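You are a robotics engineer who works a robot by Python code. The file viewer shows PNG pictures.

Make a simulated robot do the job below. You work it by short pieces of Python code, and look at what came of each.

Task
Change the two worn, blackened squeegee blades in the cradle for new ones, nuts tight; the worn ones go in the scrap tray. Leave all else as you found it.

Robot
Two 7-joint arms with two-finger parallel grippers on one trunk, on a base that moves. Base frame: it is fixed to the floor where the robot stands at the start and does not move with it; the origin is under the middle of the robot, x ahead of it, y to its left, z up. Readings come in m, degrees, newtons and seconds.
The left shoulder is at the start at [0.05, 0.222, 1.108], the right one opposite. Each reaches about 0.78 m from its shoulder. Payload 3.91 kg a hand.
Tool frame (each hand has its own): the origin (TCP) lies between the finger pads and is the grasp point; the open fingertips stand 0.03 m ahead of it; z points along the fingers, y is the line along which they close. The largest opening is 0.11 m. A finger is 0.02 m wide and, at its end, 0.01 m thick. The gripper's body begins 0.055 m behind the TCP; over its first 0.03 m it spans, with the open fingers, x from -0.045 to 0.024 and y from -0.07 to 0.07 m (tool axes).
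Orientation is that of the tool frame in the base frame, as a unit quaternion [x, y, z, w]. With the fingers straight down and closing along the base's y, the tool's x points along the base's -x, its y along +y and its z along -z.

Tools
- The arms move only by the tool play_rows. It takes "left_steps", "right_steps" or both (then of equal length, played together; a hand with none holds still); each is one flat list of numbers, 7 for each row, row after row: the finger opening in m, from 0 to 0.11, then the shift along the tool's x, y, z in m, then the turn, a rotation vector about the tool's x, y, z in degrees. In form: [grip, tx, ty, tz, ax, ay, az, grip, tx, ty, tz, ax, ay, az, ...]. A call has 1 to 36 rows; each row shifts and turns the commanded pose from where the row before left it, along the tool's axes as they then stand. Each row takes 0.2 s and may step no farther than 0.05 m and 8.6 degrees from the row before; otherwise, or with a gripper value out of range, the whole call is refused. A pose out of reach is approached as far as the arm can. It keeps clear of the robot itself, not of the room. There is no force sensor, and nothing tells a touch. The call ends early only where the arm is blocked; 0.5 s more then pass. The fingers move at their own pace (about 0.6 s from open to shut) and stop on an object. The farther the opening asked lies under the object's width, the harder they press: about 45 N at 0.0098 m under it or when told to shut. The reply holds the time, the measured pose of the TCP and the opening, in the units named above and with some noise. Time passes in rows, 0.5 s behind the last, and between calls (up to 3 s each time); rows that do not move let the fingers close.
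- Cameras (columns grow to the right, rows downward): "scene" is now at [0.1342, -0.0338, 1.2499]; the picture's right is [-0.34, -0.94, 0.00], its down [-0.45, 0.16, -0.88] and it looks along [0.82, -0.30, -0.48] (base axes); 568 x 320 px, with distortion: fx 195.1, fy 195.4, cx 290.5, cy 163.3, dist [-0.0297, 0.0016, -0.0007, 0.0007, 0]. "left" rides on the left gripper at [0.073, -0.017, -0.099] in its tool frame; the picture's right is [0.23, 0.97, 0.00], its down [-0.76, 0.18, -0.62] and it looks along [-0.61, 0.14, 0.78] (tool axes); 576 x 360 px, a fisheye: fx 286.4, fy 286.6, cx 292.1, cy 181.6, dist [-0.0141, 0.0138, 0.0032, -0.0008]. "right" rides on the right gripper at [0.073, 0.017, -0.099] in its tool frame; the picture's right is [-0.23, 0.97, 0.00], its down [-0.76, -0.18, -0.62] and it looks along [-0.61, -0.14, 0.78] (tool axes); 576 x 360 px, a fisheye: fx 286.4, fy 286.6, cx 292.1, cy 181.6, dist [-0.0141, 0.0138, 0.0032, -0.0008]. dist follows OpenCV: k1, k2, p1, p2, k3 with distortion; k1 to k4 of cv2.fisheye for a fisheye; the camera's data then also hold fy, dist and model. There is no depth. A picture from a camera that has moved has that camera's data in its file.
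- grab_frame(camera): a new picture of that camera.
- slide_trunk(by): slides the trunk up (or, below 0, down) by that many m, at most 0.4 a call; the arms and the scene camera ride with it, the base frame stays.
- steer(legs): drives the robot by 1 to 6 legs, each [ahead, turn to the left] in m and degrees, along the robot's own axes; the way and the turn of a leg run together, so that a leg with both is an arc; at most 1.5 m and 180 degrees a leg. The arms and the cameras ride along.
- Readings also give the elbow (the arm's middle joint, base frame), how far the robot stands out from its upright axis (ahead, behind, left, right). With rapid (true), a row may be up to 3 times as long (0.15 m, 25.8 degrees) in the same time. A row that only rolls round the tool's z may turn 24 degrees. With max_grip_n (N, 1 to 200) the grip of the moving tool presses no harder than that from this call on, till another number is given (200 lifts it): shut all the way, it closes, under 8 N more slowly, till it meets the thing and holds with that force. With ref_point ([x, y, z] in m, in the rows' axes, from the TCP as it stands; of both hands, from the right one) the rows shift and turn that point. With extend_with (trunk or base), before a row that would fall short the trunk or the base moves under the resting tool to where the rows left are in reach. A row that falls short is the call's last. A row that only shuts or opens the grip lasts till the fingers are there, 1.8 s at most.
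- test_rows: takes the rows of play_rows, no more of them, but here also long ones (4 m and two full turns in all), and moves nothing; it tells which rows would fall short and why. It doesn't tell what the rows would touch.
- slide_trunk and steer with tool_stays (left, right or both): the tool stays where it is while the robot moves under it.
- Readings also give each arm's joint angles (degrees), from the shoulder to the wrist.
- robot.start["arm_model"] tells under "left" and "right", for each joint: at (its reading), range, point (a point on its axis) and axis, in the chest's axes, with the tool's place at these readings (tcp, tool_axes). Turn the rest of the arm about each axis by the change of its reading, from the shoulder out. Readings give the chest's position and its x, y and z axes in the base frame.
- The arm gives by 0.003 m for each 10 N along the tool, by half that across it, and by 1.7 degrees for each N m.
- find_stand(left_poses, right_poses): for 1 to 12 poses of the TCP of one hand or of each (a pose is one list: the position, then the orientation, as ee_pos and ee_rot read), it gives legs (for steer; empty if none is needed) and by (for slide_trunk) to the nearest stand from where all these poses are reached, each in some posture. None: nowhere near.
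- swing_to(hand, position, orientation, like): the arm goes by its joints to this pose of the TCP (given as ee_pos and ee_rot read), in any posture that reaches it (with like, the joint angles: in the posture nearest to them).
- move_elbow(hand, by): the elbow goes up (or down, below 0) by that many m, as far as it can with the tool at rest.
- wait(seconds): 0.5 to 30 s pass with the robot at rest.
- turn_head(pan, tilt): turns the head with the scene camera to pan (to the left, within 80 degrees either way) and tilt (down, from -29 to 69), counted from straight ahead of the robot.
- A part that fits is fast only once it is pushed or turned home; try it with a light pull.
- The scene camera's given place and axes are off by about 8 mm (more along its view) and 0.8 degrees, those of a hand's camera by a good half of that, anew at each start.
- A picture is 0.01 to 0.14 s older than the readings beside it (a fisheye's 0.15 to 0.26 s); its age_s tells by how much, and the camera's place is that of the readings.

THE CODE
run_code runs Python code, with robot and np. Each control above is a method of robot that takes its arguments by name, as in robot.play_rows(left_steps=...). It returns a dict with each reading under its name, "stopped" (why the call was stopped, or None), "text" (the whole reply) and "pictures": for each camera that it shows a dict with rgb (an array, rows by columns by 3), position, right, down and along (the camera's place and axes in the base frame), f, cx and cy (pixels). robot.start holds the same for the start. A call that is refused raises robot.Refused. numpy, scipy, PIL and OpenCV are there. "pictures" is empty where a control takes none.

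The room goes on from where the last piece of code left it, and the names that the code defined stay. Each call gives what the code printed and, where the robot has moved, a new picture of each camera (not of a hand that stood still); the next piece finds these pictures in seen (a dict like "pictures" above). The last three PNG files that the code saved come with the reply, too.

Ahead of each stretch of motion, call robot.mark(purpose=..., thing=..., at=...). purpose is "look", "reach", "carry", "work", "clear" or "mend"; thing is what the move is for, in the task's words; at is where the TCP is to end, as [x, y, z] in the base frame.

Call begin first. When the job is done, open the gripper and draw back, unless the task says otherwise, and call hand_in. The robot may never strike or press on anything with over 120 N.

Request:
begin()

```text
The code runs in /workdir/runs/start0.
time: 0.0
left_ee_pos: [0.4557, 0.0971, 0.9816]
left_ee_rot: [0.0, 1.0, 0.0, 0.001]
left_gripper_width: 0.11
left_joint angles: [85.1, 27.0, -71.5, 93.9, 86.6, -106.6, 65.7]
left_elbow: [0.3209, 0.3408, 1.0911]
right_ee_pos: [0.3896, -0.2687, 1.0781]
right_ee_rot: [0.001, 1.0, -0.001, -0.001]
right_gripper_width: 0.1102
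right_joint angles: [-22.3, 135.1, 32.7, 107.6, -49.9, 80.4, -144.1]
right_elbow: [0.1508, -0.4265, 1.303]
trunk travel left (down, up): [-0.35, 0.132]
robot x, y, heading: [-0.0016, 0.002, -0.0]
stands out: [0.501, 0.293, 0.408, 0.499]
chest position: [-0.0, 0.001, 1.109]
chest axes: [[1.0, 0.0, 0.0], [0.0, 1.0, 0.0], [0.0, 0.0, 1.0]]
head pan, tilt: [-19.7, 28.8]
at 0 s; pictures: scene, right, left
```

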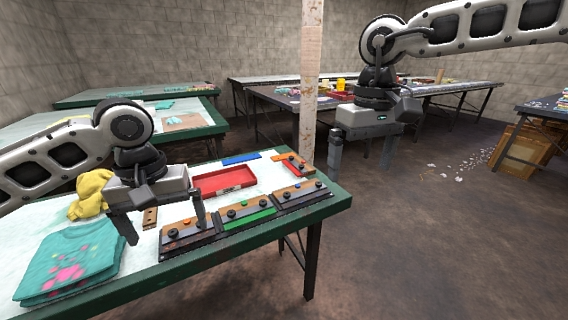

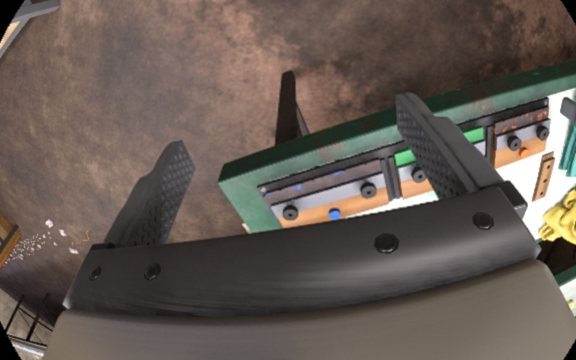

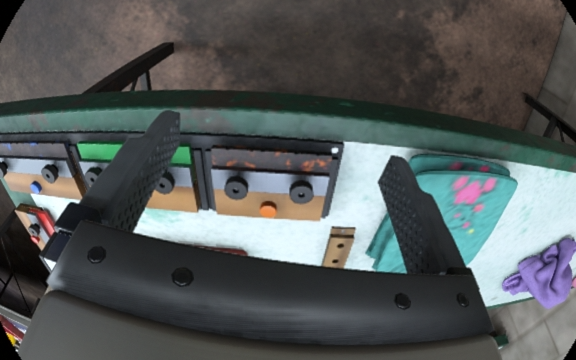

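```python
import numpy as np, cv2
from PIL import Image
print(robot.start.keys())
for k,v in robot.start['pictures'].items():
    print(k,{a:(b if a!='rgb' else b.shape) for a,b in v.items()})
print(robot.start['arm_model'])
def up(pic,name,box=None,s=3):
    im=Image.fromarray(pic['rgb'] if isinstance(pic,dict) else pic)
    if box: im=im.crop(box)
    im=im.resize((int(im.width*s),int(im.height*s)),Image.LANCZOS); im.save(name)
P=robot.start['pictures']
up(P['scene'],'a.png',(120,130,370,290),5)
up(P['left'],'b.png',(0,100,400,300),3.5)
up(P['right'],'c.png',(220,70,576,270),4)
```

```text
dict_keys(['stopped', 'text', 'time', 'left_ee_pos', 'left_ee_rot', 'left_gripper_width', 'left_joint angles', 'left_elbow', 'right_ee_pos', 'right_ee_rot', 'right_gripper_width', 'right_joint angles', 'right_elbow', 'trunk travel left (down, up)', 'robot x, y, heading', 'stands out', 'chest position', 'chest axes', 'head pan, tilt', 'pictures', 'arm_model'])
scene {'position': array([ 0.1342, -0.0338,  1.2499]), 'right': array([-0.3379, -0.9412,  0.    ]), 'down': array([-0.4539,  0.1629, -0.876 ]), 'along': array([ 0.8245, -0.296 , -0.4823]), 'f': 195.1, 'cx': 290.5, 'cy': 163.3, 'fy': 195.4, 'dist': array([-0.0297,  0.0016, -0.0007,  0.0007,  0.    ]), 'model': 'radial', 'age_s': 0.026, 'rgb': (320, 568, 3)}
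right {'position': array([ 0.3159, -0.2527,  1.1778]), 'right': array([ 2.269e-01,  9.740e-01, -4.000e-04]), 'down': array([ 0.7625, -0.1774,  0.6222]), 'along': array([ 0.6059, -0.1415, -0.7828]), 'f': 286.4, 'cx': 292.1, 'cy': 181.6, 'fy': 286.6, 'dist': array([-0.0141,  0.0138,  0.0032, -0.0008]), 'model': 'fisheye', 'age_s': 0.226, 'rgb': (360, 576, 3)}
left {'position': array([0.3824, 0.0791, 1.0811]), 'right': array([-2.270e-01,  9.739e-01,  1.000e-04]), 'down': array([0.7608, 0.1773, 0.6242]), 'along': array([ 0.6079,  0.1417, -0.7812]), 'f': 286.4, 'cx': 292.1, 'cy': 181.6, 'fy': 286.6, 'dist': array([-0.0141,  0.0138,  0.0032, -0.0008]), 'model': 'fisheye', 'age_s': 0.16, 'rgb': (360, 576, 3)}
{'left': {'at': [85.14, 27.01, -71.45, 93.86, 86.62, -106.56, 65.67], 'range': [[-66.0, 170.0], [-23.0, 147.0], [-147.0, 147.0], [2.0, 144.0], [-164.0, 164.0], [-115.0, 115.0], [-172.0, 172.0]], 'point': [[0.05, 0.1578, 0.0], [0.05, 0.2222, 0.0], [0.1293, 0.2628, -0.0067], [0.3233, 0.3405, -0.0169], [0.3781, 0.268, 0.0083], [0.4555, 0.0969, 0.0641], [0.4555, 0.0969, 0.0091]], 'axis': [[0.0, -1.0, 0.0], [0.0847, 0.0, 0.9964], [-0.8877, -0.4542, 0.0755], [0.0636, -0.2834, -0.9569], [-0.3952, 0.8733, -0.2849], [-0.911, -0.4123, 0.0], [0.0, -0.0001, 1.0]], 'slides': [False, False, False, False, False, False, False], 'tcp': [0.4555, 0.097, -0.1259], 'tool_axes': [[-1.0, -0.0003, 0.0], [-0.0003, 1.0, 0.0001], [0.0, 0.0001, -1.0]]}, 'right': {'at': [-22.33, 135.13, 32.7, 107.62, -49.91, 80.38, -144.08], 'range': [[-66.0, 170.0], [-23.0, 147.0], [-147.0, 147.0], [2.0, 144.0], [-164.0, 164.0], [-115.0, 115.0], [-172.0, 172.0]], 'point': [[0.05, -0.1578, 0.0], [0.05, -0.2222, 0.0], [0.074, -0.2852, 0.0585], [0.1486, -0.4245, 0.1958], [0.2329, -0.3824, 0.1931], [0.3892, -0.2691, 0.1603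], [0.3892, -0.269, 0.1053]], 'axis': [[0.0, -1.0, 0.0], [-0.925, 0.0, 0.3799], [0.2692, -0.7055, 0.6556], [-0.2743, 0.5964, 0.7544], [0.7984, 0.5785, -0.1671], [-0.5868, 0.8098, 0.0002], [-0.0001, 0.0002, -1.0]], 'slides': [False, False, False, False, False, False, False], 'tcp': [0.3892, -0.269, -0.0297], 'tool_axes': [[-1.0, -0.0001, 0.0001], [-0.0001, 1.0, 0.0002], [-0.0001, 0.0002, -1.0]]}}
at 0 s; pictures: a.png, b.png, c.png
```

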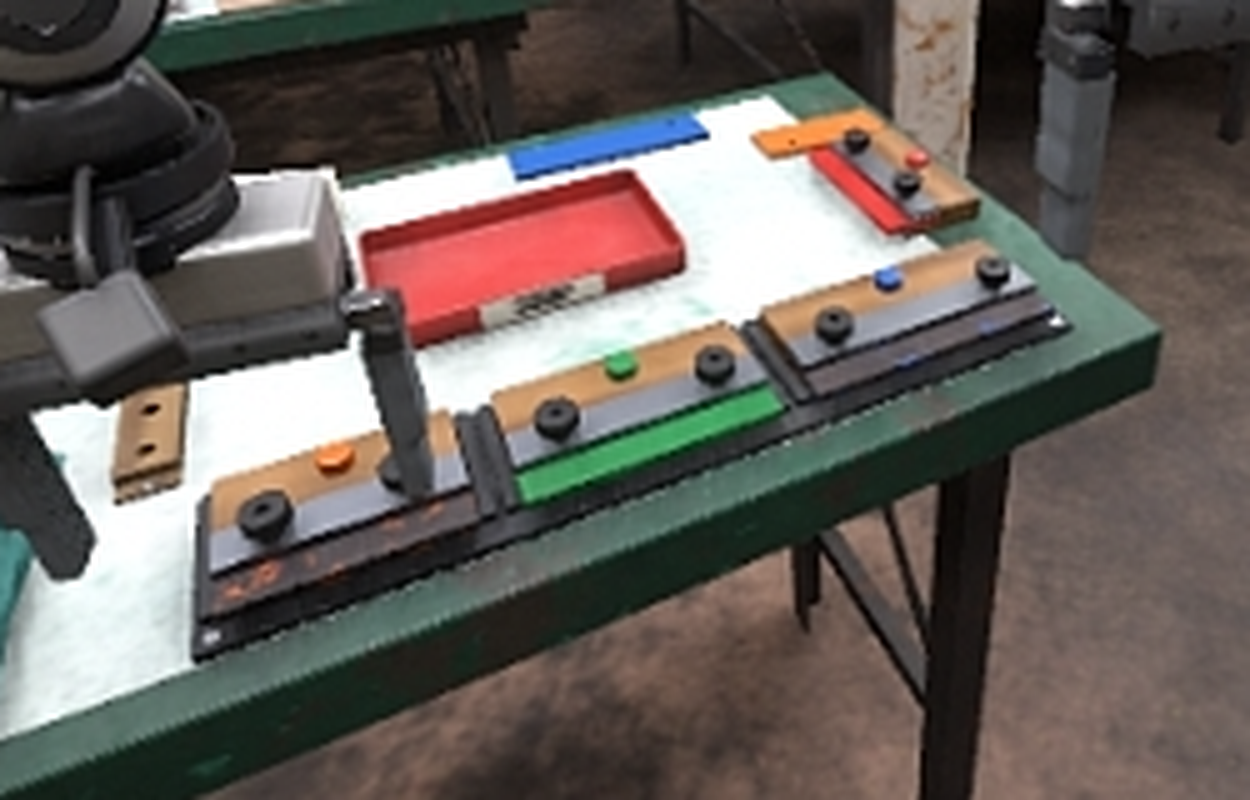

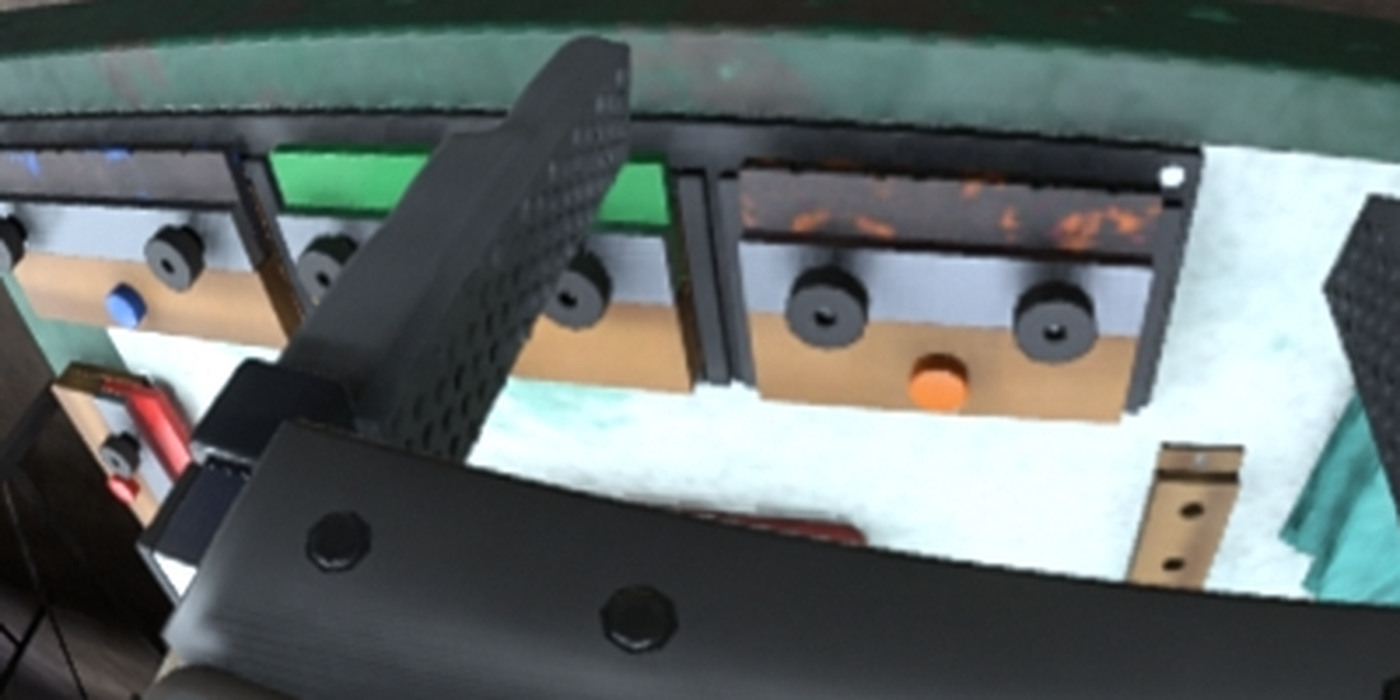

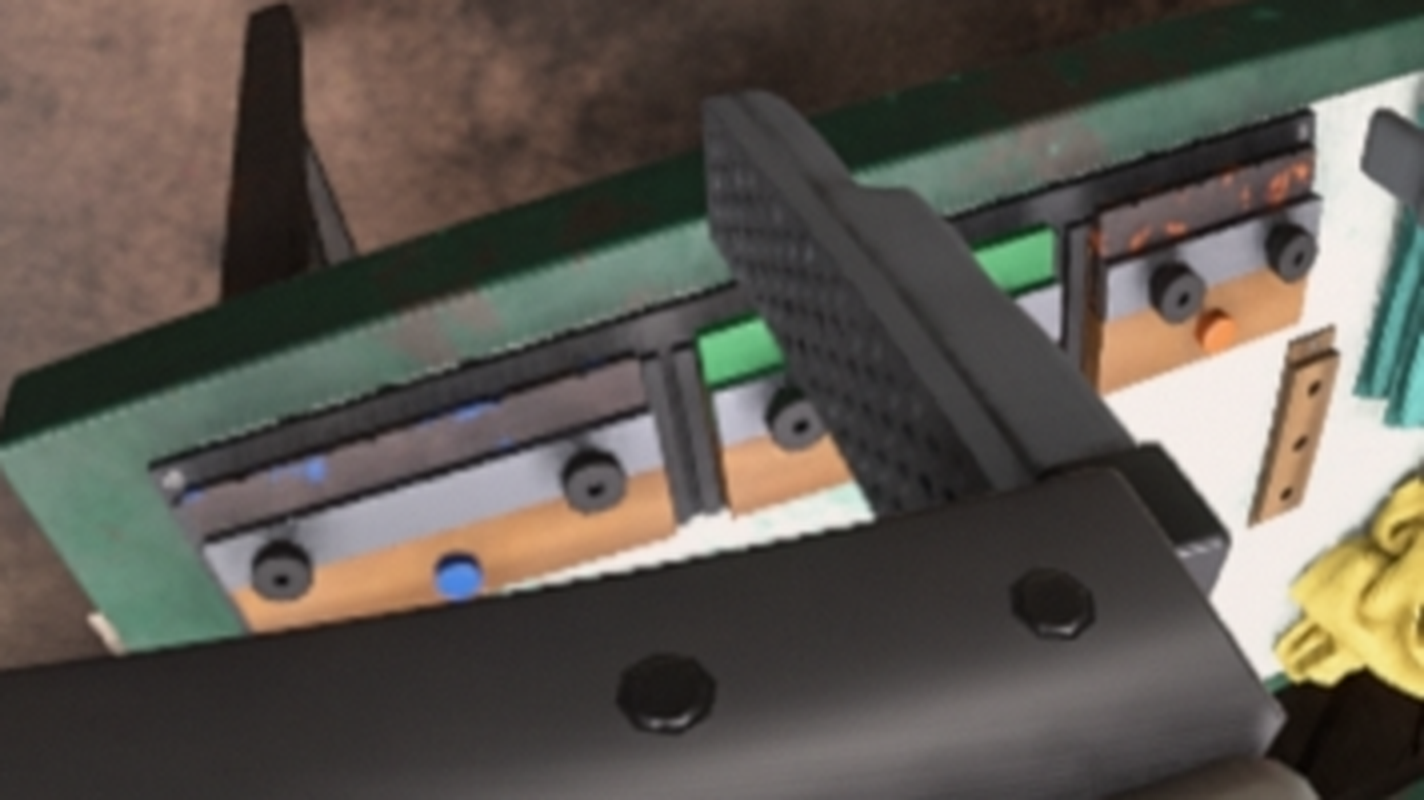

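```python
from scipy.spatial.transform import Rotation as Rot
def camR(p): return np.stack([p['right'],p['down'],p['along']],1)
def K(p): return np.array([[p['f'],0,p['cx']],[0,p.get('fy',p['f']),p['cy']],[0,0,1.]])
def ray(p,uv):
    pts=np.array(uv,float).reshape(-1,1,2)
    if p['model']=='fisheye':
        n=cv2.fisheye.undistortPoints(pts,K(p),np.array(p['dist'],float)[:4])
    else:
        n=cv2.undistortPoints(pts,K(p),np.array(p['dist'],float))
    n=n.reshape(-1,2); d=np.c_[n,np.ones(len(n))]@camR(p).T
    d/=np.linalg.norm(d,axis=1)[:,None]
    return d[0] if np.ndim(uv)==1 else d
def proj(p,X):
    X=np.array(X,float); one=X.ndim==1
    c=(X.reshape(-1,3)-p['position'])@camR(p)
    if p['model']=='fisheye':
        r=np.hypot(c[:,0],c[:,1]); th=np.arctan2(r,c[:,2]); k=p['dist']
        td=th*(1+k[0]*th**2+k[1]*th**4+k[2]*th**6+k[3]*th**8)
        s=td/np.maximum(r,1e-9); u=c[:,0]*s; v=c[:,1]*s
    else:
        x=c[:,0]/c[:,2]; y=c[:,1]/c[:,2]; k=p['dist']; r2=x*x+y*y
        f=1+k[0]*r2+k[1]*r2**2+k[4]*r2**3
        u=x*f+2*k[2]*x*y+k[3]*(r2+2*x*x); v=y*f+k[2]*(r2+2*y*y)+2*k[3]*x*y
    o=np.c_[u*p['f']+p['cx'],v*p.get('fy',p['f'])+p['cy']]
    return o[0] if one else o
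def onz(p,uv,z):
    d=ray(p,uv); t=(z-p['position'][2])/d[...,2]
    return p['position']+d*np.asarray(t)[...,None]
def tri(obs):
    A=np.zeros((3,3)); b=np.zeros(3)
    for p,uv in obs:
        d=ray(p,uv); M=np.eye(3)-np.outer(d,d); A+=M; b+=M@p['position']
    X=np.linalg.solve(A,b)
    return X,[np.round(proj(p,X)-uv,1) for p,uv in obs]
def ortho(p,z,xr,yr,res=0.0005,name=None,grid=0.02):
    # picture: up=+x, left=+y
    xs=np.arange(xr[1],xr[0],-res); ys=np.arange(yr[1],yr[0],-res)
    Y,X=np.meshgrid(ys,xs)
    uv=proj(p,np.c_[X.ravel(),Y.ravel(),np.full(X.size,z)]).astype(np.float32).reshape(*X.shape,2)
    im=cv2.remap(p['rgb'],uv[...,0],uv[...,1],cv2.INTER_CUBIC)
    im=np.ascontiguousarray(im)
    if grid:
        for x in np.arange(np.ceil(xr[0]/grid)*grid,xr[1],grid):
            r=int(round((xr[1]-x)/res)); cv2.line(im,(0,r),(10,r),(255,255,0),1); cv2.putText(im,'%.3f'%x,(12,r+4),0,0.4,(255,0,255),1)
            for y in np.arange(np.ceil(yr[0]/grid)*grid,yr[1],grid):
                c=int(round((yr[1]-y)/res)); cv2.drawMarker(im,(c,r),(0,255,255),cv2.MARKER_CROSS,5,1)
        for y in np.arange(np.ceil(yr[0]/grid)*grid,yr[1],grid):
            c=int(round((yr[1]-y)/res)); cv2.line(im,(c,0),(c,10),(255,255,0),1); cv2.putText(im,'%.2f'%y,(c-16,22),0,0.4,(255,0,255),1)
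    if name: Image.fromarray(im).save(name)
    return im
S,L,R=P['scene'],P['left'],P['right']
def s_(x,y): return np.array([120+(x+.5)/5-.5,130+(y+.5)/5-.5])
def l_(x,y): return np.array([(x+.5)/3.5-.5,100+(y+.5)/3.5-.5])
def r_(x,y): return np.array([220+(x+.5)/4-.5,70+(y+.5)/4-.5])
np.set_printoptions(precision=4,suppress=True,linewidth=150)
print('nut O1',tri([(S,s_(264,511)),(L,l_(1054,331)),(R,r_(1295,257))]))
print('nut O2',tri([(L,l_(825,317)),(R,r_(1181,299))]))
print('orange cap',tri([(S,s_(335,456)),(L,l_(939,385)),(R,r_(1216,333))]))
print('nut G1',tri([(S,s_(556,413)),(L,l_(568,298))]))
print('nut G2',tri([(S,s_(714,360)),(L,l_(318,277)),(R,r_(799,425))]))
print('nut B1',tri([(S,s_(833,321)),(L,l_(168,266)),(R,r_(595,489))]))
print('nut B2',tri([(S,s_(992,267)),(R,r_(282,579))]))
print('blue cap',tri([(S,s_(888,276)),(L,l_(122,307)),(R,r_(458,578))]))
print('screw',tri([(S,s_(211,636)),(L,l_(1171,176)),(R,r_(1304,130))]))
print('screw2',tri([(S,s_(1057,321)),(R,r_(174,479))]))
print('hole1',tri([(S,s_(148,449)),(L,l_(1191,510)),(R,r_(1314,387))]))
print('hole2',tri([(S,s_(151,408)),(L,l_(1173,565)),(R,r_(1300,443))]))
```

```text
nut O1 (array([0.5694, 0.1345, 0.8523]), [array([ 1. , -0.1]), array([ 2.2, -3.8]), array([1. , 2.5])])
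nut O2 (array([0.5791, 0.0645, 0.8534]), [array([ 0.4, -3.9]), array([0.7, 2.4])])
orange cap (array([0.6114, 0.106 , 0.8415]), [array([1.1, 0.1]), array([ 1.9, -2.6]), array([1.1, 2.2])])
nut G1 (array([ 0.588 , -0.015 ,  0.8604]), [array([ 0.1, -0.6]), array([ 0.7, -1.4])])
nut G2 (array([ 0.6056, -0.1154,  0.8544]), [array([1.5, 0.2]), array([ 1.9, -2.3]), array([2.4, 2.7])])
nut B1 (array([ 0.621 , -0.1984,  0.8518]), [array([1.4, 0.2]), array([ 1.5, -2.1]), array([2.5, 2.7])])
nut B2 (array([ 0.6535, -0.3315,  0.8381]), [array([1.1, 1.2]), array([2. , 2.8])])
blue cap (array([ 0.6675, -0.2571,  0.8411]), [array([1.6, 0.6]), array([ 1. , -0.9]), array([2.8, 2.6])])
screw (array([0.5305, 0.164 , 0.8139]), [array([1.1, 0.1]), array([ 2.4, -3.9]), array([0.8, 2.9])])
screw2 (array([ 0.6153, -0.3689,  0.8068]), [array([1.4, 1.2]), array([2.6, 2.8])])
hole1 (array([0.6825, 0.2238, 0.8184]), [array([ 1.2, -0. ]), array([ 1.9, -2.2]), array([0.8, 1.8])])
hole2 (array([0.7235, 0.2308, 0.8177]), [array([1.4, 0. ]), array([ 2.1, -1.8]), array([0.8, 1.7])])
at 0 s; pictures: none, as the robot has not moved
```

```python
im=ortho(S,0.81,(0.42,1.05),(-0.55,0.45),0.001,'a.png',0.05)
im=ortho(L,0.83,(0.48,0.75),(-0.1,0.3),0.0003,'b.png',0.02)
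im=ortho(R,0.83,(0.50,0.75),(-0.42,0.0),0.0003,'c.png',0.02)
```

```text
at 0 s; pictures: a.png, b.png, c.png
```

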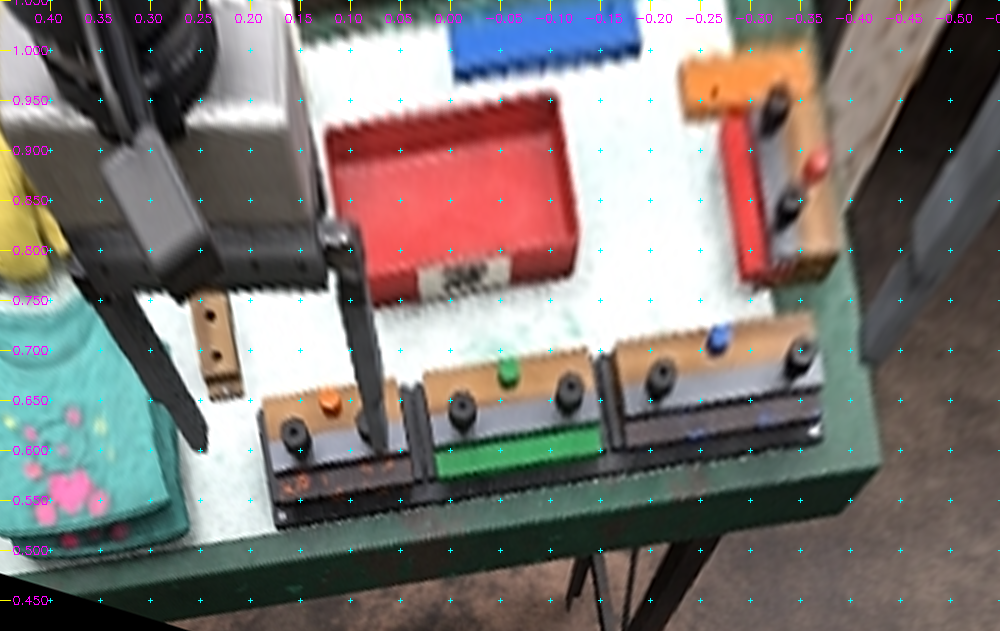

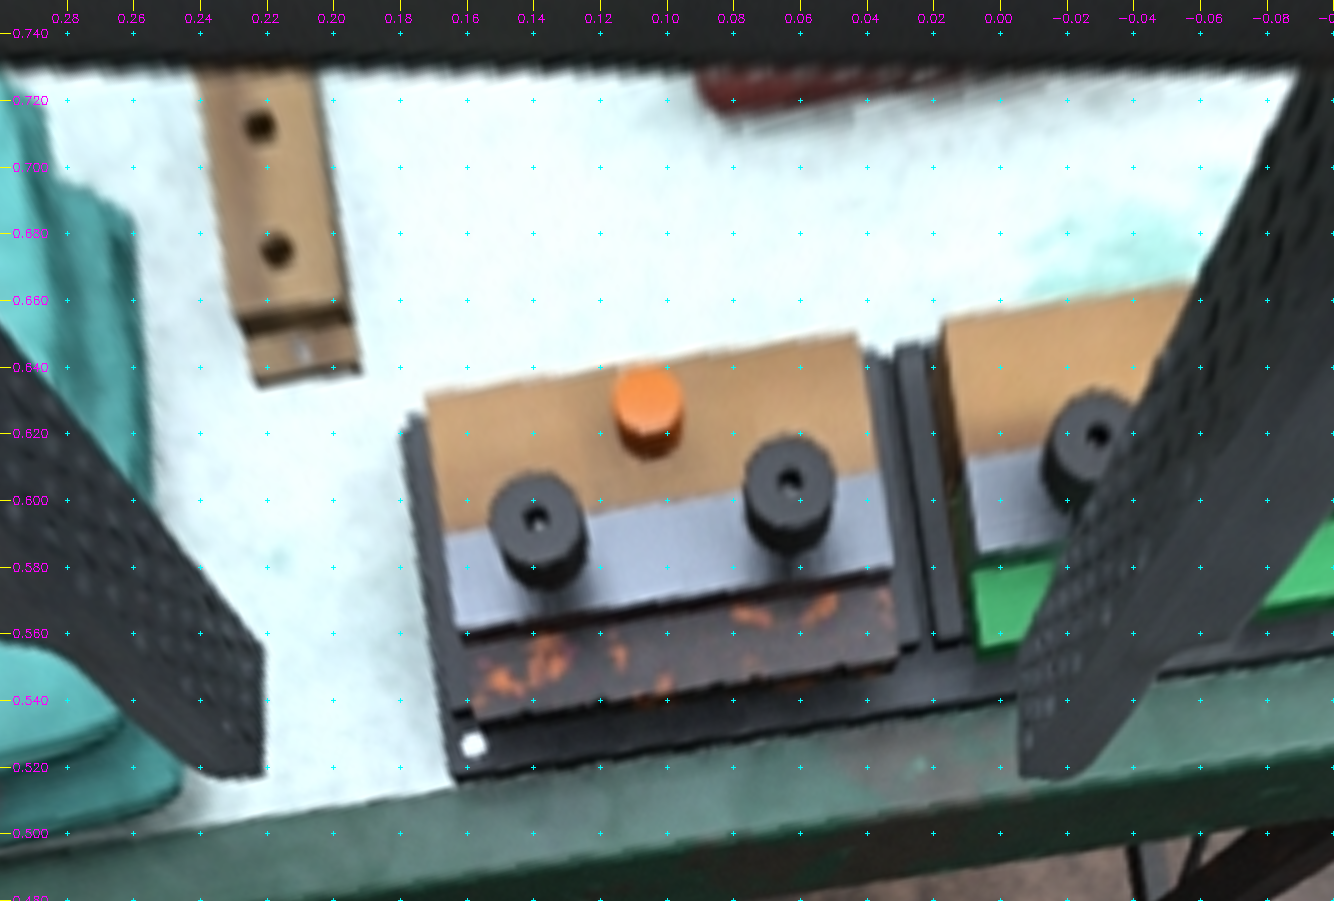

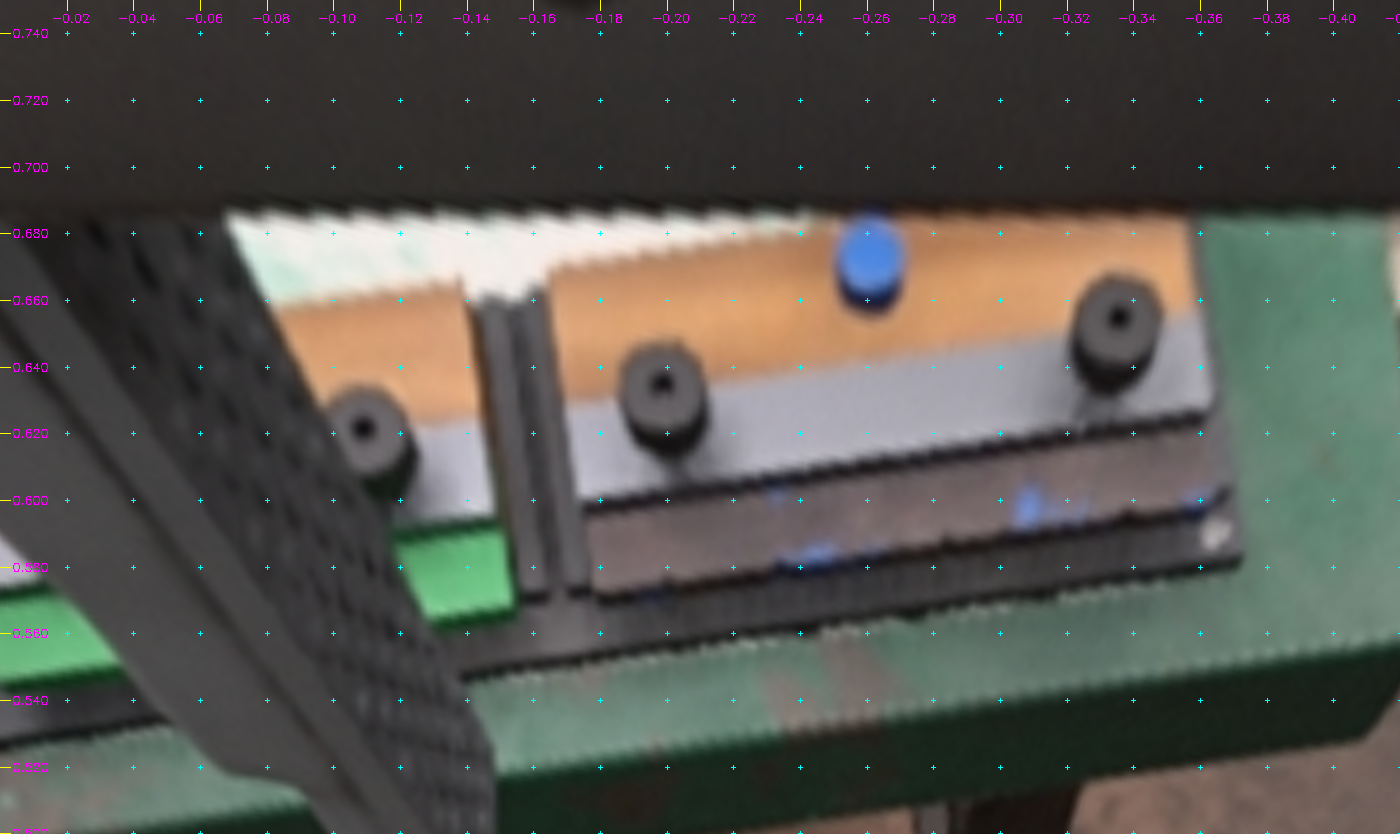

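```python
def grab(cam,n=1):
    ps=[robot.grab_frame(camera=cam)['pictures'][cam] for i in range(n)]
    p=dict(ps[-1])
    p['rgb']=np.mean([q['rgb'].astype(float) for q in ps],0).round().astype(np.uint8)
    for k in ['position','right','down','along']: p[k]=np.mean([q[k] for q in ps],0)
    return p
S1=grab('scene',6)
up(S1,'a.png',(205,140,335,205),10)
up(S1,'b.png',None,2.5)
```

```text
at 0 s; pictures: a.png, b.png
```

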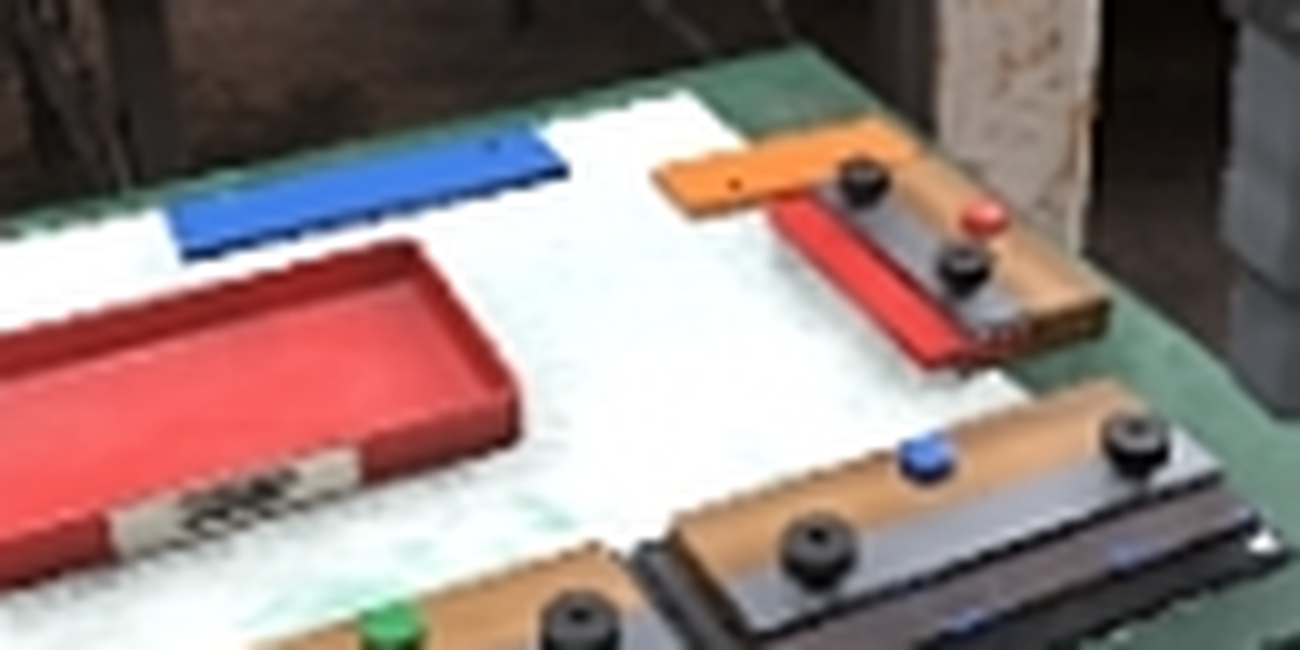

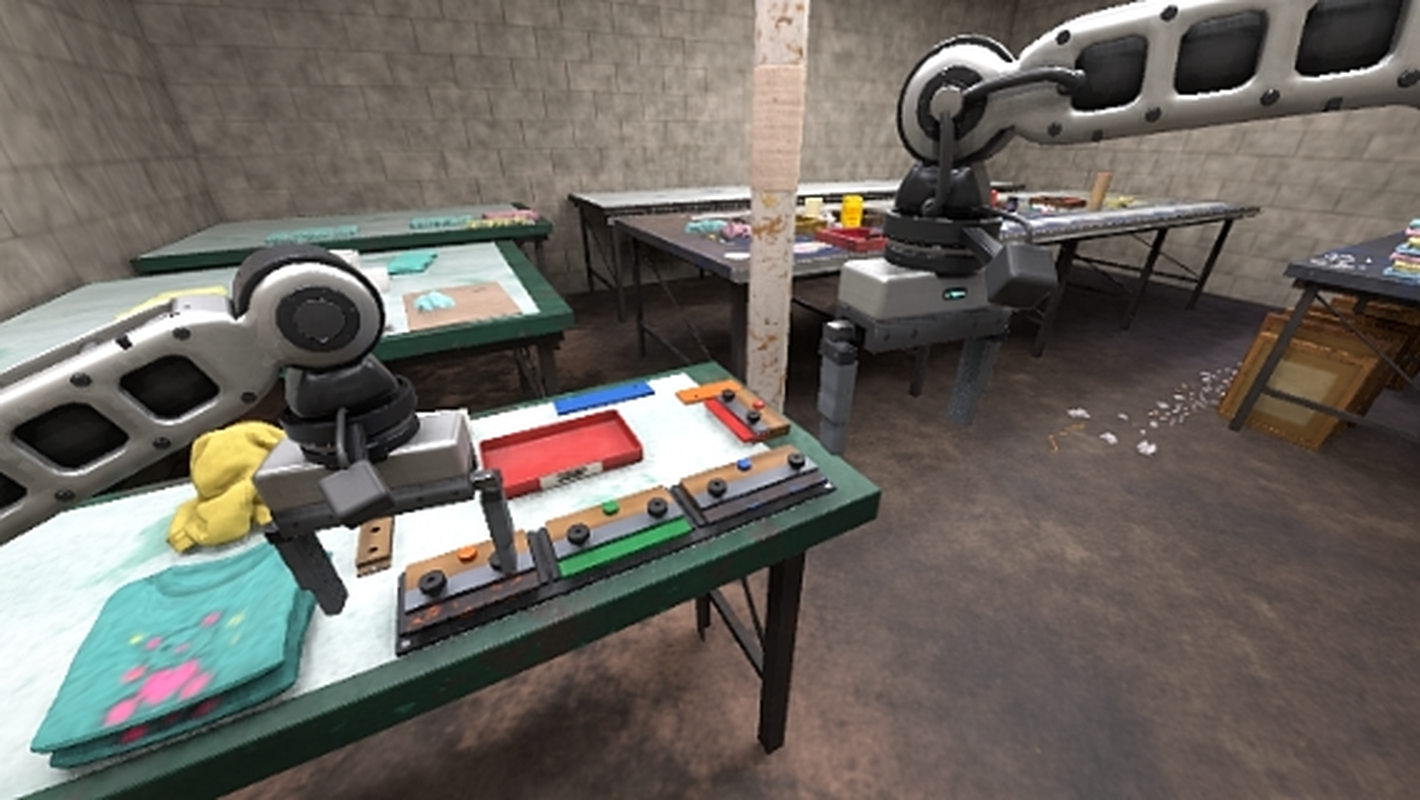

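```python
rs=[robot.grab_frame(camera='left') for i in range(8)]
print(rs[0]['text'])
print(np.array([r['pictures']['left']['position'] for r in rs]))
print(np.array([r['pictures']['left']['along'] for r in rs]))
try: print(np.array([r['left_ee_pos'] for r in rs]))
except Exception as e: print(e)
def Rdown(yaw,tilt=0,roll=0):
    # yaw: 0 = start orientation; tilt>0: fingers lean ahead
    return Rot.from_euler('z',yaw,degrees=True)*Rot.from_euler('y',-tilt,degrees=True)*Rot.from_quat([0,1,0,0])*Rot.from_euler('z',roll,degrees=True)
def pose(p,R): return list(map(float,p))+list(map(float,R.as_quat()))
nutsL=[pose([0.57,0.135,0.87],Rdown(8)),pose([0.58,0.062,0.87],Rdown(8))]
nutsR=[pose([0.62,-0.2,0.87],Rdown(8)),pose([0.64,-0.335,0.87],Rdown(8))]
print(robot.find_stand(left_poses=nutsL,right_poses=nutsR))
print(robot.find_stand(left_poses=nutsL+[pose([1.02,-0.09,0.83],Rdown(8,0,90))],right_poses=nutsR+[pose([0.98,-0.29,0.83],Rdown(8,0,90))]))
print(robot.find_stand(right_poses=[pose([1.02,-0.09,0.83],Rdown(8,0,90))]))
print(robot.find_stand(right_poses=[pose([0.98,-0.29,0.83],Rdown(8,0,90))]))
```

```text
taken
[[0.3824 0.0791 1.0811]
 [0.3824 0.0791 1.0811]
 [0.3824 0.0791 1.0811]
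 [0.3824 0.0791 1.0811]
 [0.3824 0.0791 1.0811]
 [0.3824 0.0791 1.0811]
 [0.3824 0.0791 1.0811]
 [0.3824 0.0791 1.0811]]
[[ 0.6079  0.1417 -0.7812]
 [ 0.6079  0.1417 -0.7812]
 [ 0.6079  0.1417 -0.7812]
 [ 0.6079  0.1417 -0.7812]
 [ 0.6079  0.1417 -0.7812]
 [ 0.6079  0.1417 -0.7812]
 [ 0.6079  0.1417 -0.7812]
 [ 0.6079  0.1417 -0.7812]]
'left_ee_pos'
{'stopped': None, 'text': 'legs: [[0.15, 0.0]]\nby: 0.0', 'legs': [[0.15, 0.0]], 'by': 0.0, 'pictures': {}}
{'stopped': None, 'text': 'legs: None\nby: None', 'legs': None, 'by': None, 'pictures': {}}
{'stopped': None, 'text': 'legs: [[0.3, 0.0], [0.0, 60.0]]\nby: -0.1', 'legs': [[0.3, 0.0], [0.0, 60.0]], 'by': -0.1, 'pictures': {}}
{'stopped': None, 'text': 'legs: [[0.0, -26.6], [0.3354, 0.0], [0.0, 86.6]]\nby: -0.1', 'legs': [[0.0, -26.6], [0.3354, 0.0], [0.0, 86.6]], 'by': -0.1, 'pictures': {}}
at 0 s; pictures: scene
```

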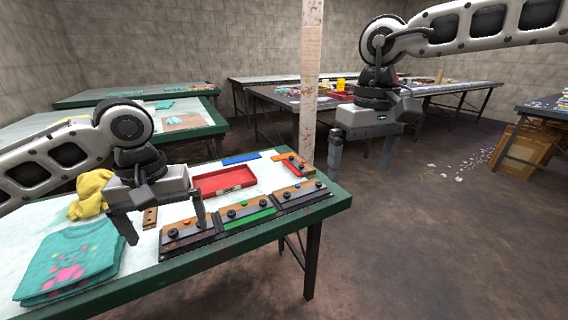

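```python
AM=robot.start['arm_model']
def fk(hand,q,full=False):
    m=AM[hand]; Rm=np.eye(3); t=np.zeros(3); pts=[]
    for i in range(7):
        a=np.array(m['axis'][i]); a=a/np.linalg.norm(a); p=np.array(m['point'][i])
        pts.append(Rm@p+t)
        Ri=Rot.from_rotvec(a*np.radians(q[i]-m['at'][i])).as_matrix()
        t=t+Rm@(p-Ri@p); Rm=Rm@Ri
    T=np.array(m['tool_axes']).T
    out=(Rm@np.array(m['tcp'])+t, Rm@T)
    return out+(np.array(pts),) if full else out
for h in ['left','right']:
    p,Rm,pts=fk(h,AM[h]['at'],True)
    print(np.linalg.norm(pts[3]-pts[1]),np.linalg.norm(pts[5]-pts[3]),np.linalg.norm(p-pts[5]))
    q=list(AM[h]['at']); q[3]=2; p,Rm,pts=fk(h,q,True); print('max',np.linalg.norm(pts[5]-pts[1]))
for x in [0.8,0.85,0.88,0.9,0.92,0.95,0.98,1.0]:
    r=robot.find_stand(left_poses=[pose([x,0.3,0.85],Rdown(0))],right_poses=[pose([x+0.03,-0.14,0.85],Rdown(0))])
    print(x,r['legs'],r['by'])
for p in [[1.02,-0.09,0.83],[1.04,-0.09,0.83],[1.06,-0.09,0.83],[1.09,-0.09,0.83],[1.12,-0.09,0.83]]:
    r=robot.find_stand(right_poses=[pose(p,Rdown(8,0,90))]); r2=robot.find_stand(left_poses=[pose(p,Rdown(8,0,90))])
    print(p,r['legs'],r['by'],'| L',r2['legs'],r2['by'])
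```

```text
0.29828407600809 0.28875387443288103 0.19000002631578766
max 0.5862819798368347
0.29830335231103255 0.2886135305213531 0.19000002631578766
max 0.5861621996735541
0.8 [[0.375, 0.0]] -0.1
0.85 [[0.375, 0.0]] -0.1
0.88 [[0.375, 0.0]] -0.1
0.9 [[0.375, 0.0]] -0.1
0.92 [[0.375, 0.0]] -0.1
0.95 None None
0.98 None None
1.0 None None
[1.02, -0.09, 0.83] [[0.3, 0.0], [0.0, 60.0]] -0.1 | L [[0.0, -42.0], [1.009, 0.0], [0.0, 42.0]] 0.0
[1.04, -0.09, 0.83] [[0.3, 0.0], [0.0, 60.0]] -0.1 | L [[0.0, -42.0], [1.009, 0.0], [0.0, 42.0]] 0.0
[1.06, -0.09, 0.83] [[0.3, 0.0], [0.0, 60.0]] -0.1 | L [[0.0, -42.0], [1.009, 0.0], [0.0, 42.0]] 0.0
[1.09, -0.09, 0.83] [[0.0, -39.3], [1.066, 0.0], [0.0, 129.3]] -0.1 | L [[0.0, -42.0], [1.009, 0.0], [0.0, 42.0]] 0.0
[1.12, -0.09, 0.83] [[0.0, -39.3], [1.066, 0.0], [0.0, 129.3]] -0.1 | L [[0.0, -39.3], [1.066, 0.0], [0.0, 39.3]] 0.0
at 0 s; pictures: scene
```

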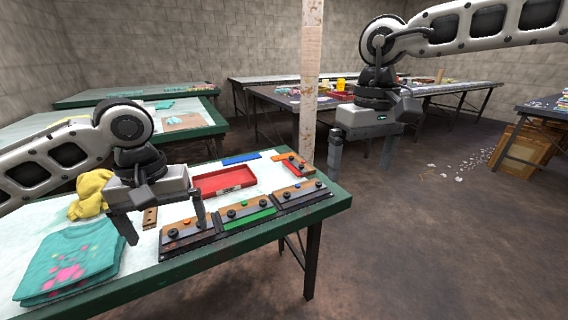

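```python
def b_(x,y,s=2.5): return np.array([(x+.5)/s-.5,(y+.5)/s-.5])
print('leg foot',onz(S,b_(770,748),0),'rear leg',onz(S,b_(703,638),0))
for nm,uv in [('corner FR',b_(879,489)),('edge',b_(300,690)),('corner BR',b_(712,361))]: print(nm,onz(S,uv,0.80))
def z_(x,y): return np.array([205+(x+.5)/10-.5,140+(y+.5)/10-.5])
for nm,uv in [('blue',(165,206)),('blue',(186,250)),('blue',(568,167)),('blue',(527,124)),('bhole',(492,146)),('or',(654,172)),('or',(692,208)),('or',(876,117)),('ohole',(735,184))]:
    print(nm,onz(S,z_(*uv),0.806))
print('tray',[onz(S,s_(*uv),0.825) for uv in [(360,234),(635,172),(685,243),(410,326)]])
print('tray bottom',[onz(S,s_(*uv),0.80) for uv in [(685,268),(415,347)]])
print('red',[onz(S,z_(*uv),0.82) for uv in [(770,203),(925,357),(1110,298),(915,157)]])
```

```text
leg foot [ 0.6731 -0.335   0.    ] rear leg [ 1.0085 -0.274   0.    ]
corner FR [ 0.597  -0.4385  0.8   ]
edge [0.5193 0.2597 0.8   ]
corner BR [ 1.1329 -0.3552  0.8   ]
blue [1.0374 0.0022 0.806 ]
blue [ 0.9881 -0.0053  0.806 ]
blue [ 1.0122 -0.1925  0.806 ]
blue [ 1.0691 -0.1829  0.806 ]
bhole [ 1.0492 -0.1606  0.806 ]
or [ 0.9921 -0.232   0.806 ]
or [ 0.9484 -0.2397  0.806 ]
or [ 1.0148 -0.3593  0.806 ]
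ohole [ 0.9657 -0.2666  0.806 ]
tray [array([0.8923, 0.1203, 0.825 ]), array([ 0.9211, -0.1066,  0.825 ]), array([ 0.7907, -0.1265,  0.825 ]), array([0.7503, 0.077 , 0.825 ])]
tray bottom [array([ 0.7929, -0.1247,  0.8   ]), array([0.7592, 0.0792, 0.8   ])]
red [array([ 0.9151, -0.2693,  0.82  ]), array([ 0.7643, -0.2886,  0.82  ]), array([ 0.7815, -0.3813,  0.82  ]), array([ 0.9373, -0.3512,  0.82  ])]
at 0 s; pictures: none, as the robot has not moved
```

```python
PICS={'S0':S1,'L0':L,'R0':R}
robot.mark(purpose='reach',thing='nuts of the worn squeegees in the cradle',at=[0.636,0.097,0.98])
st=robot.steer(legs=[[0.18,0]])
print(st['text'])
st=robot.turn_head(pan=-12,tilt=48)
print(st['text'])
```

```text
time: 1.8
left_ee_pos: [0.6355, 0.0948, 0.9813]
left_ee_rot: [0.002, 1.0, 0.0, 0.0]
left_gripper_width: 0.11
left_joint angles: [85.1, 27.0, -71.5, 93.9, 86.6, -106.6, 65.7]
left_elbow: [0.509, 0.3406, 1.0901]
right_ee_pos: [0.5669, -0.2711, 1.0785]
right_ee_rot: [0.003, 1.0, 0.0, 0.0]
right_gripper_width: 0.1102
right_joint angles: [-22.3, 135.1, 32.7, 107.6, -49.9, 80.4, -144.1]
right_elbow: [0.3253, -0.4233, 1.3031]
trunk travel left (down, up): [-0.35, 0.132]
robot x, y, heading: [0.1777, -0.0007, -0.3]
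stands out: [0.501, 0.293, 0.408, 0.499]
chest position: [0.1788, -0.0006, 1.1085]
chest axes: [[1.0, -0.0054, -0.0004], [0.0054, 1.0, 0.0], [0.0004, 0.0, 1.0]]
head pan, tilt: [-19.7, 28.8]
time: 3.0
left_ee_pos: [0.6359, 0.0949, 0.9815]
left_ee_rot: [0.002, 1.0, 0.0, 0.0]
left_gripper_width: 0.11
left_joint angles: [85.1, 27.0, -71.5, 93.9, 86.6, -106.6, 65.7]
left_elbow: [0.5053, 0.3377, 1.0931]
right_ee_pos: [0.5672, -0.2711, 1.0786]
right_ee_rot: [0.003, 1.0, 0.0, 0.0]
right_gripper_width: 0.1102
right_joint angles: [-22.3, 135.1, 32.7, 107.6, -49.9, 80.4, -144.1]
right_elbow: [0.3256, -0.428, 1.302]
trunk travel left (down, up): [-0.35, 0.132]
robot x, y, heading: [0.1798, -0.0032, -0.3]
stands out: [0.501, 0.293, 0.408, 0.499]
chest position: [0.1791, -0.0006, 1.1085]
chest axes: [[1.0, -0.0055, 0.0], [0.0055, 1.0, 0.0], [0.0, 0.0, 1.0]]
head pan, tilt: [-12.1, 47.9]
at 3 s; pictures: scene, right, left
```

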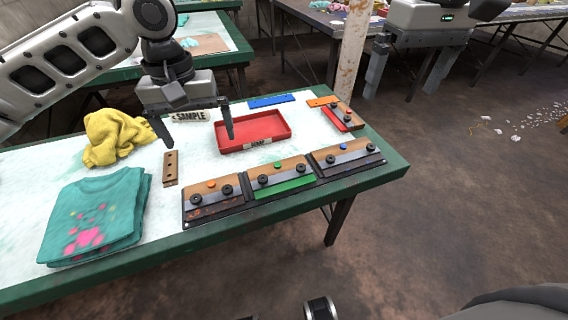

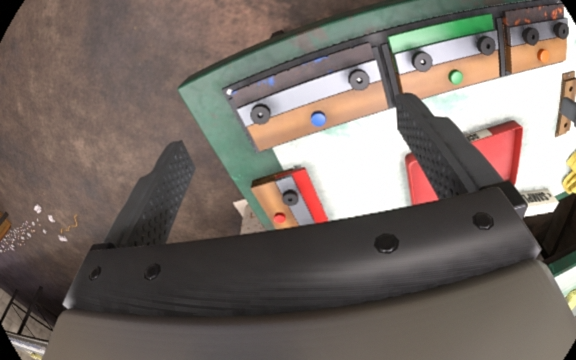

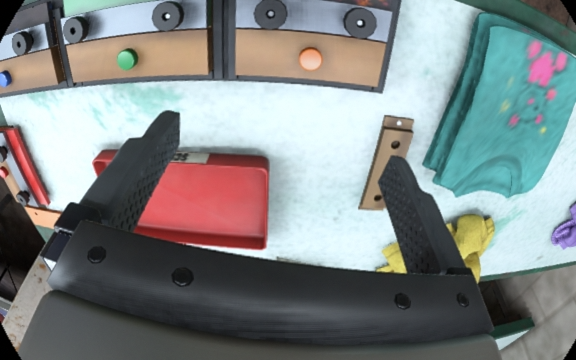

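```python
S2=grab('scene',6); L1=grab('left',6); R1=grab('right',6)
PICS.update(S1=S2,L1=L1,R1=R1)
up(S2,'a.png',(140,80,400,240),5.5)
up(L1,'b.png',(140,0,440,170),4.5)
up(R1,'c.png',(200,20,420,240),5)
```

```text
at 3 s; pictures: a.png, b.png, c.png
```

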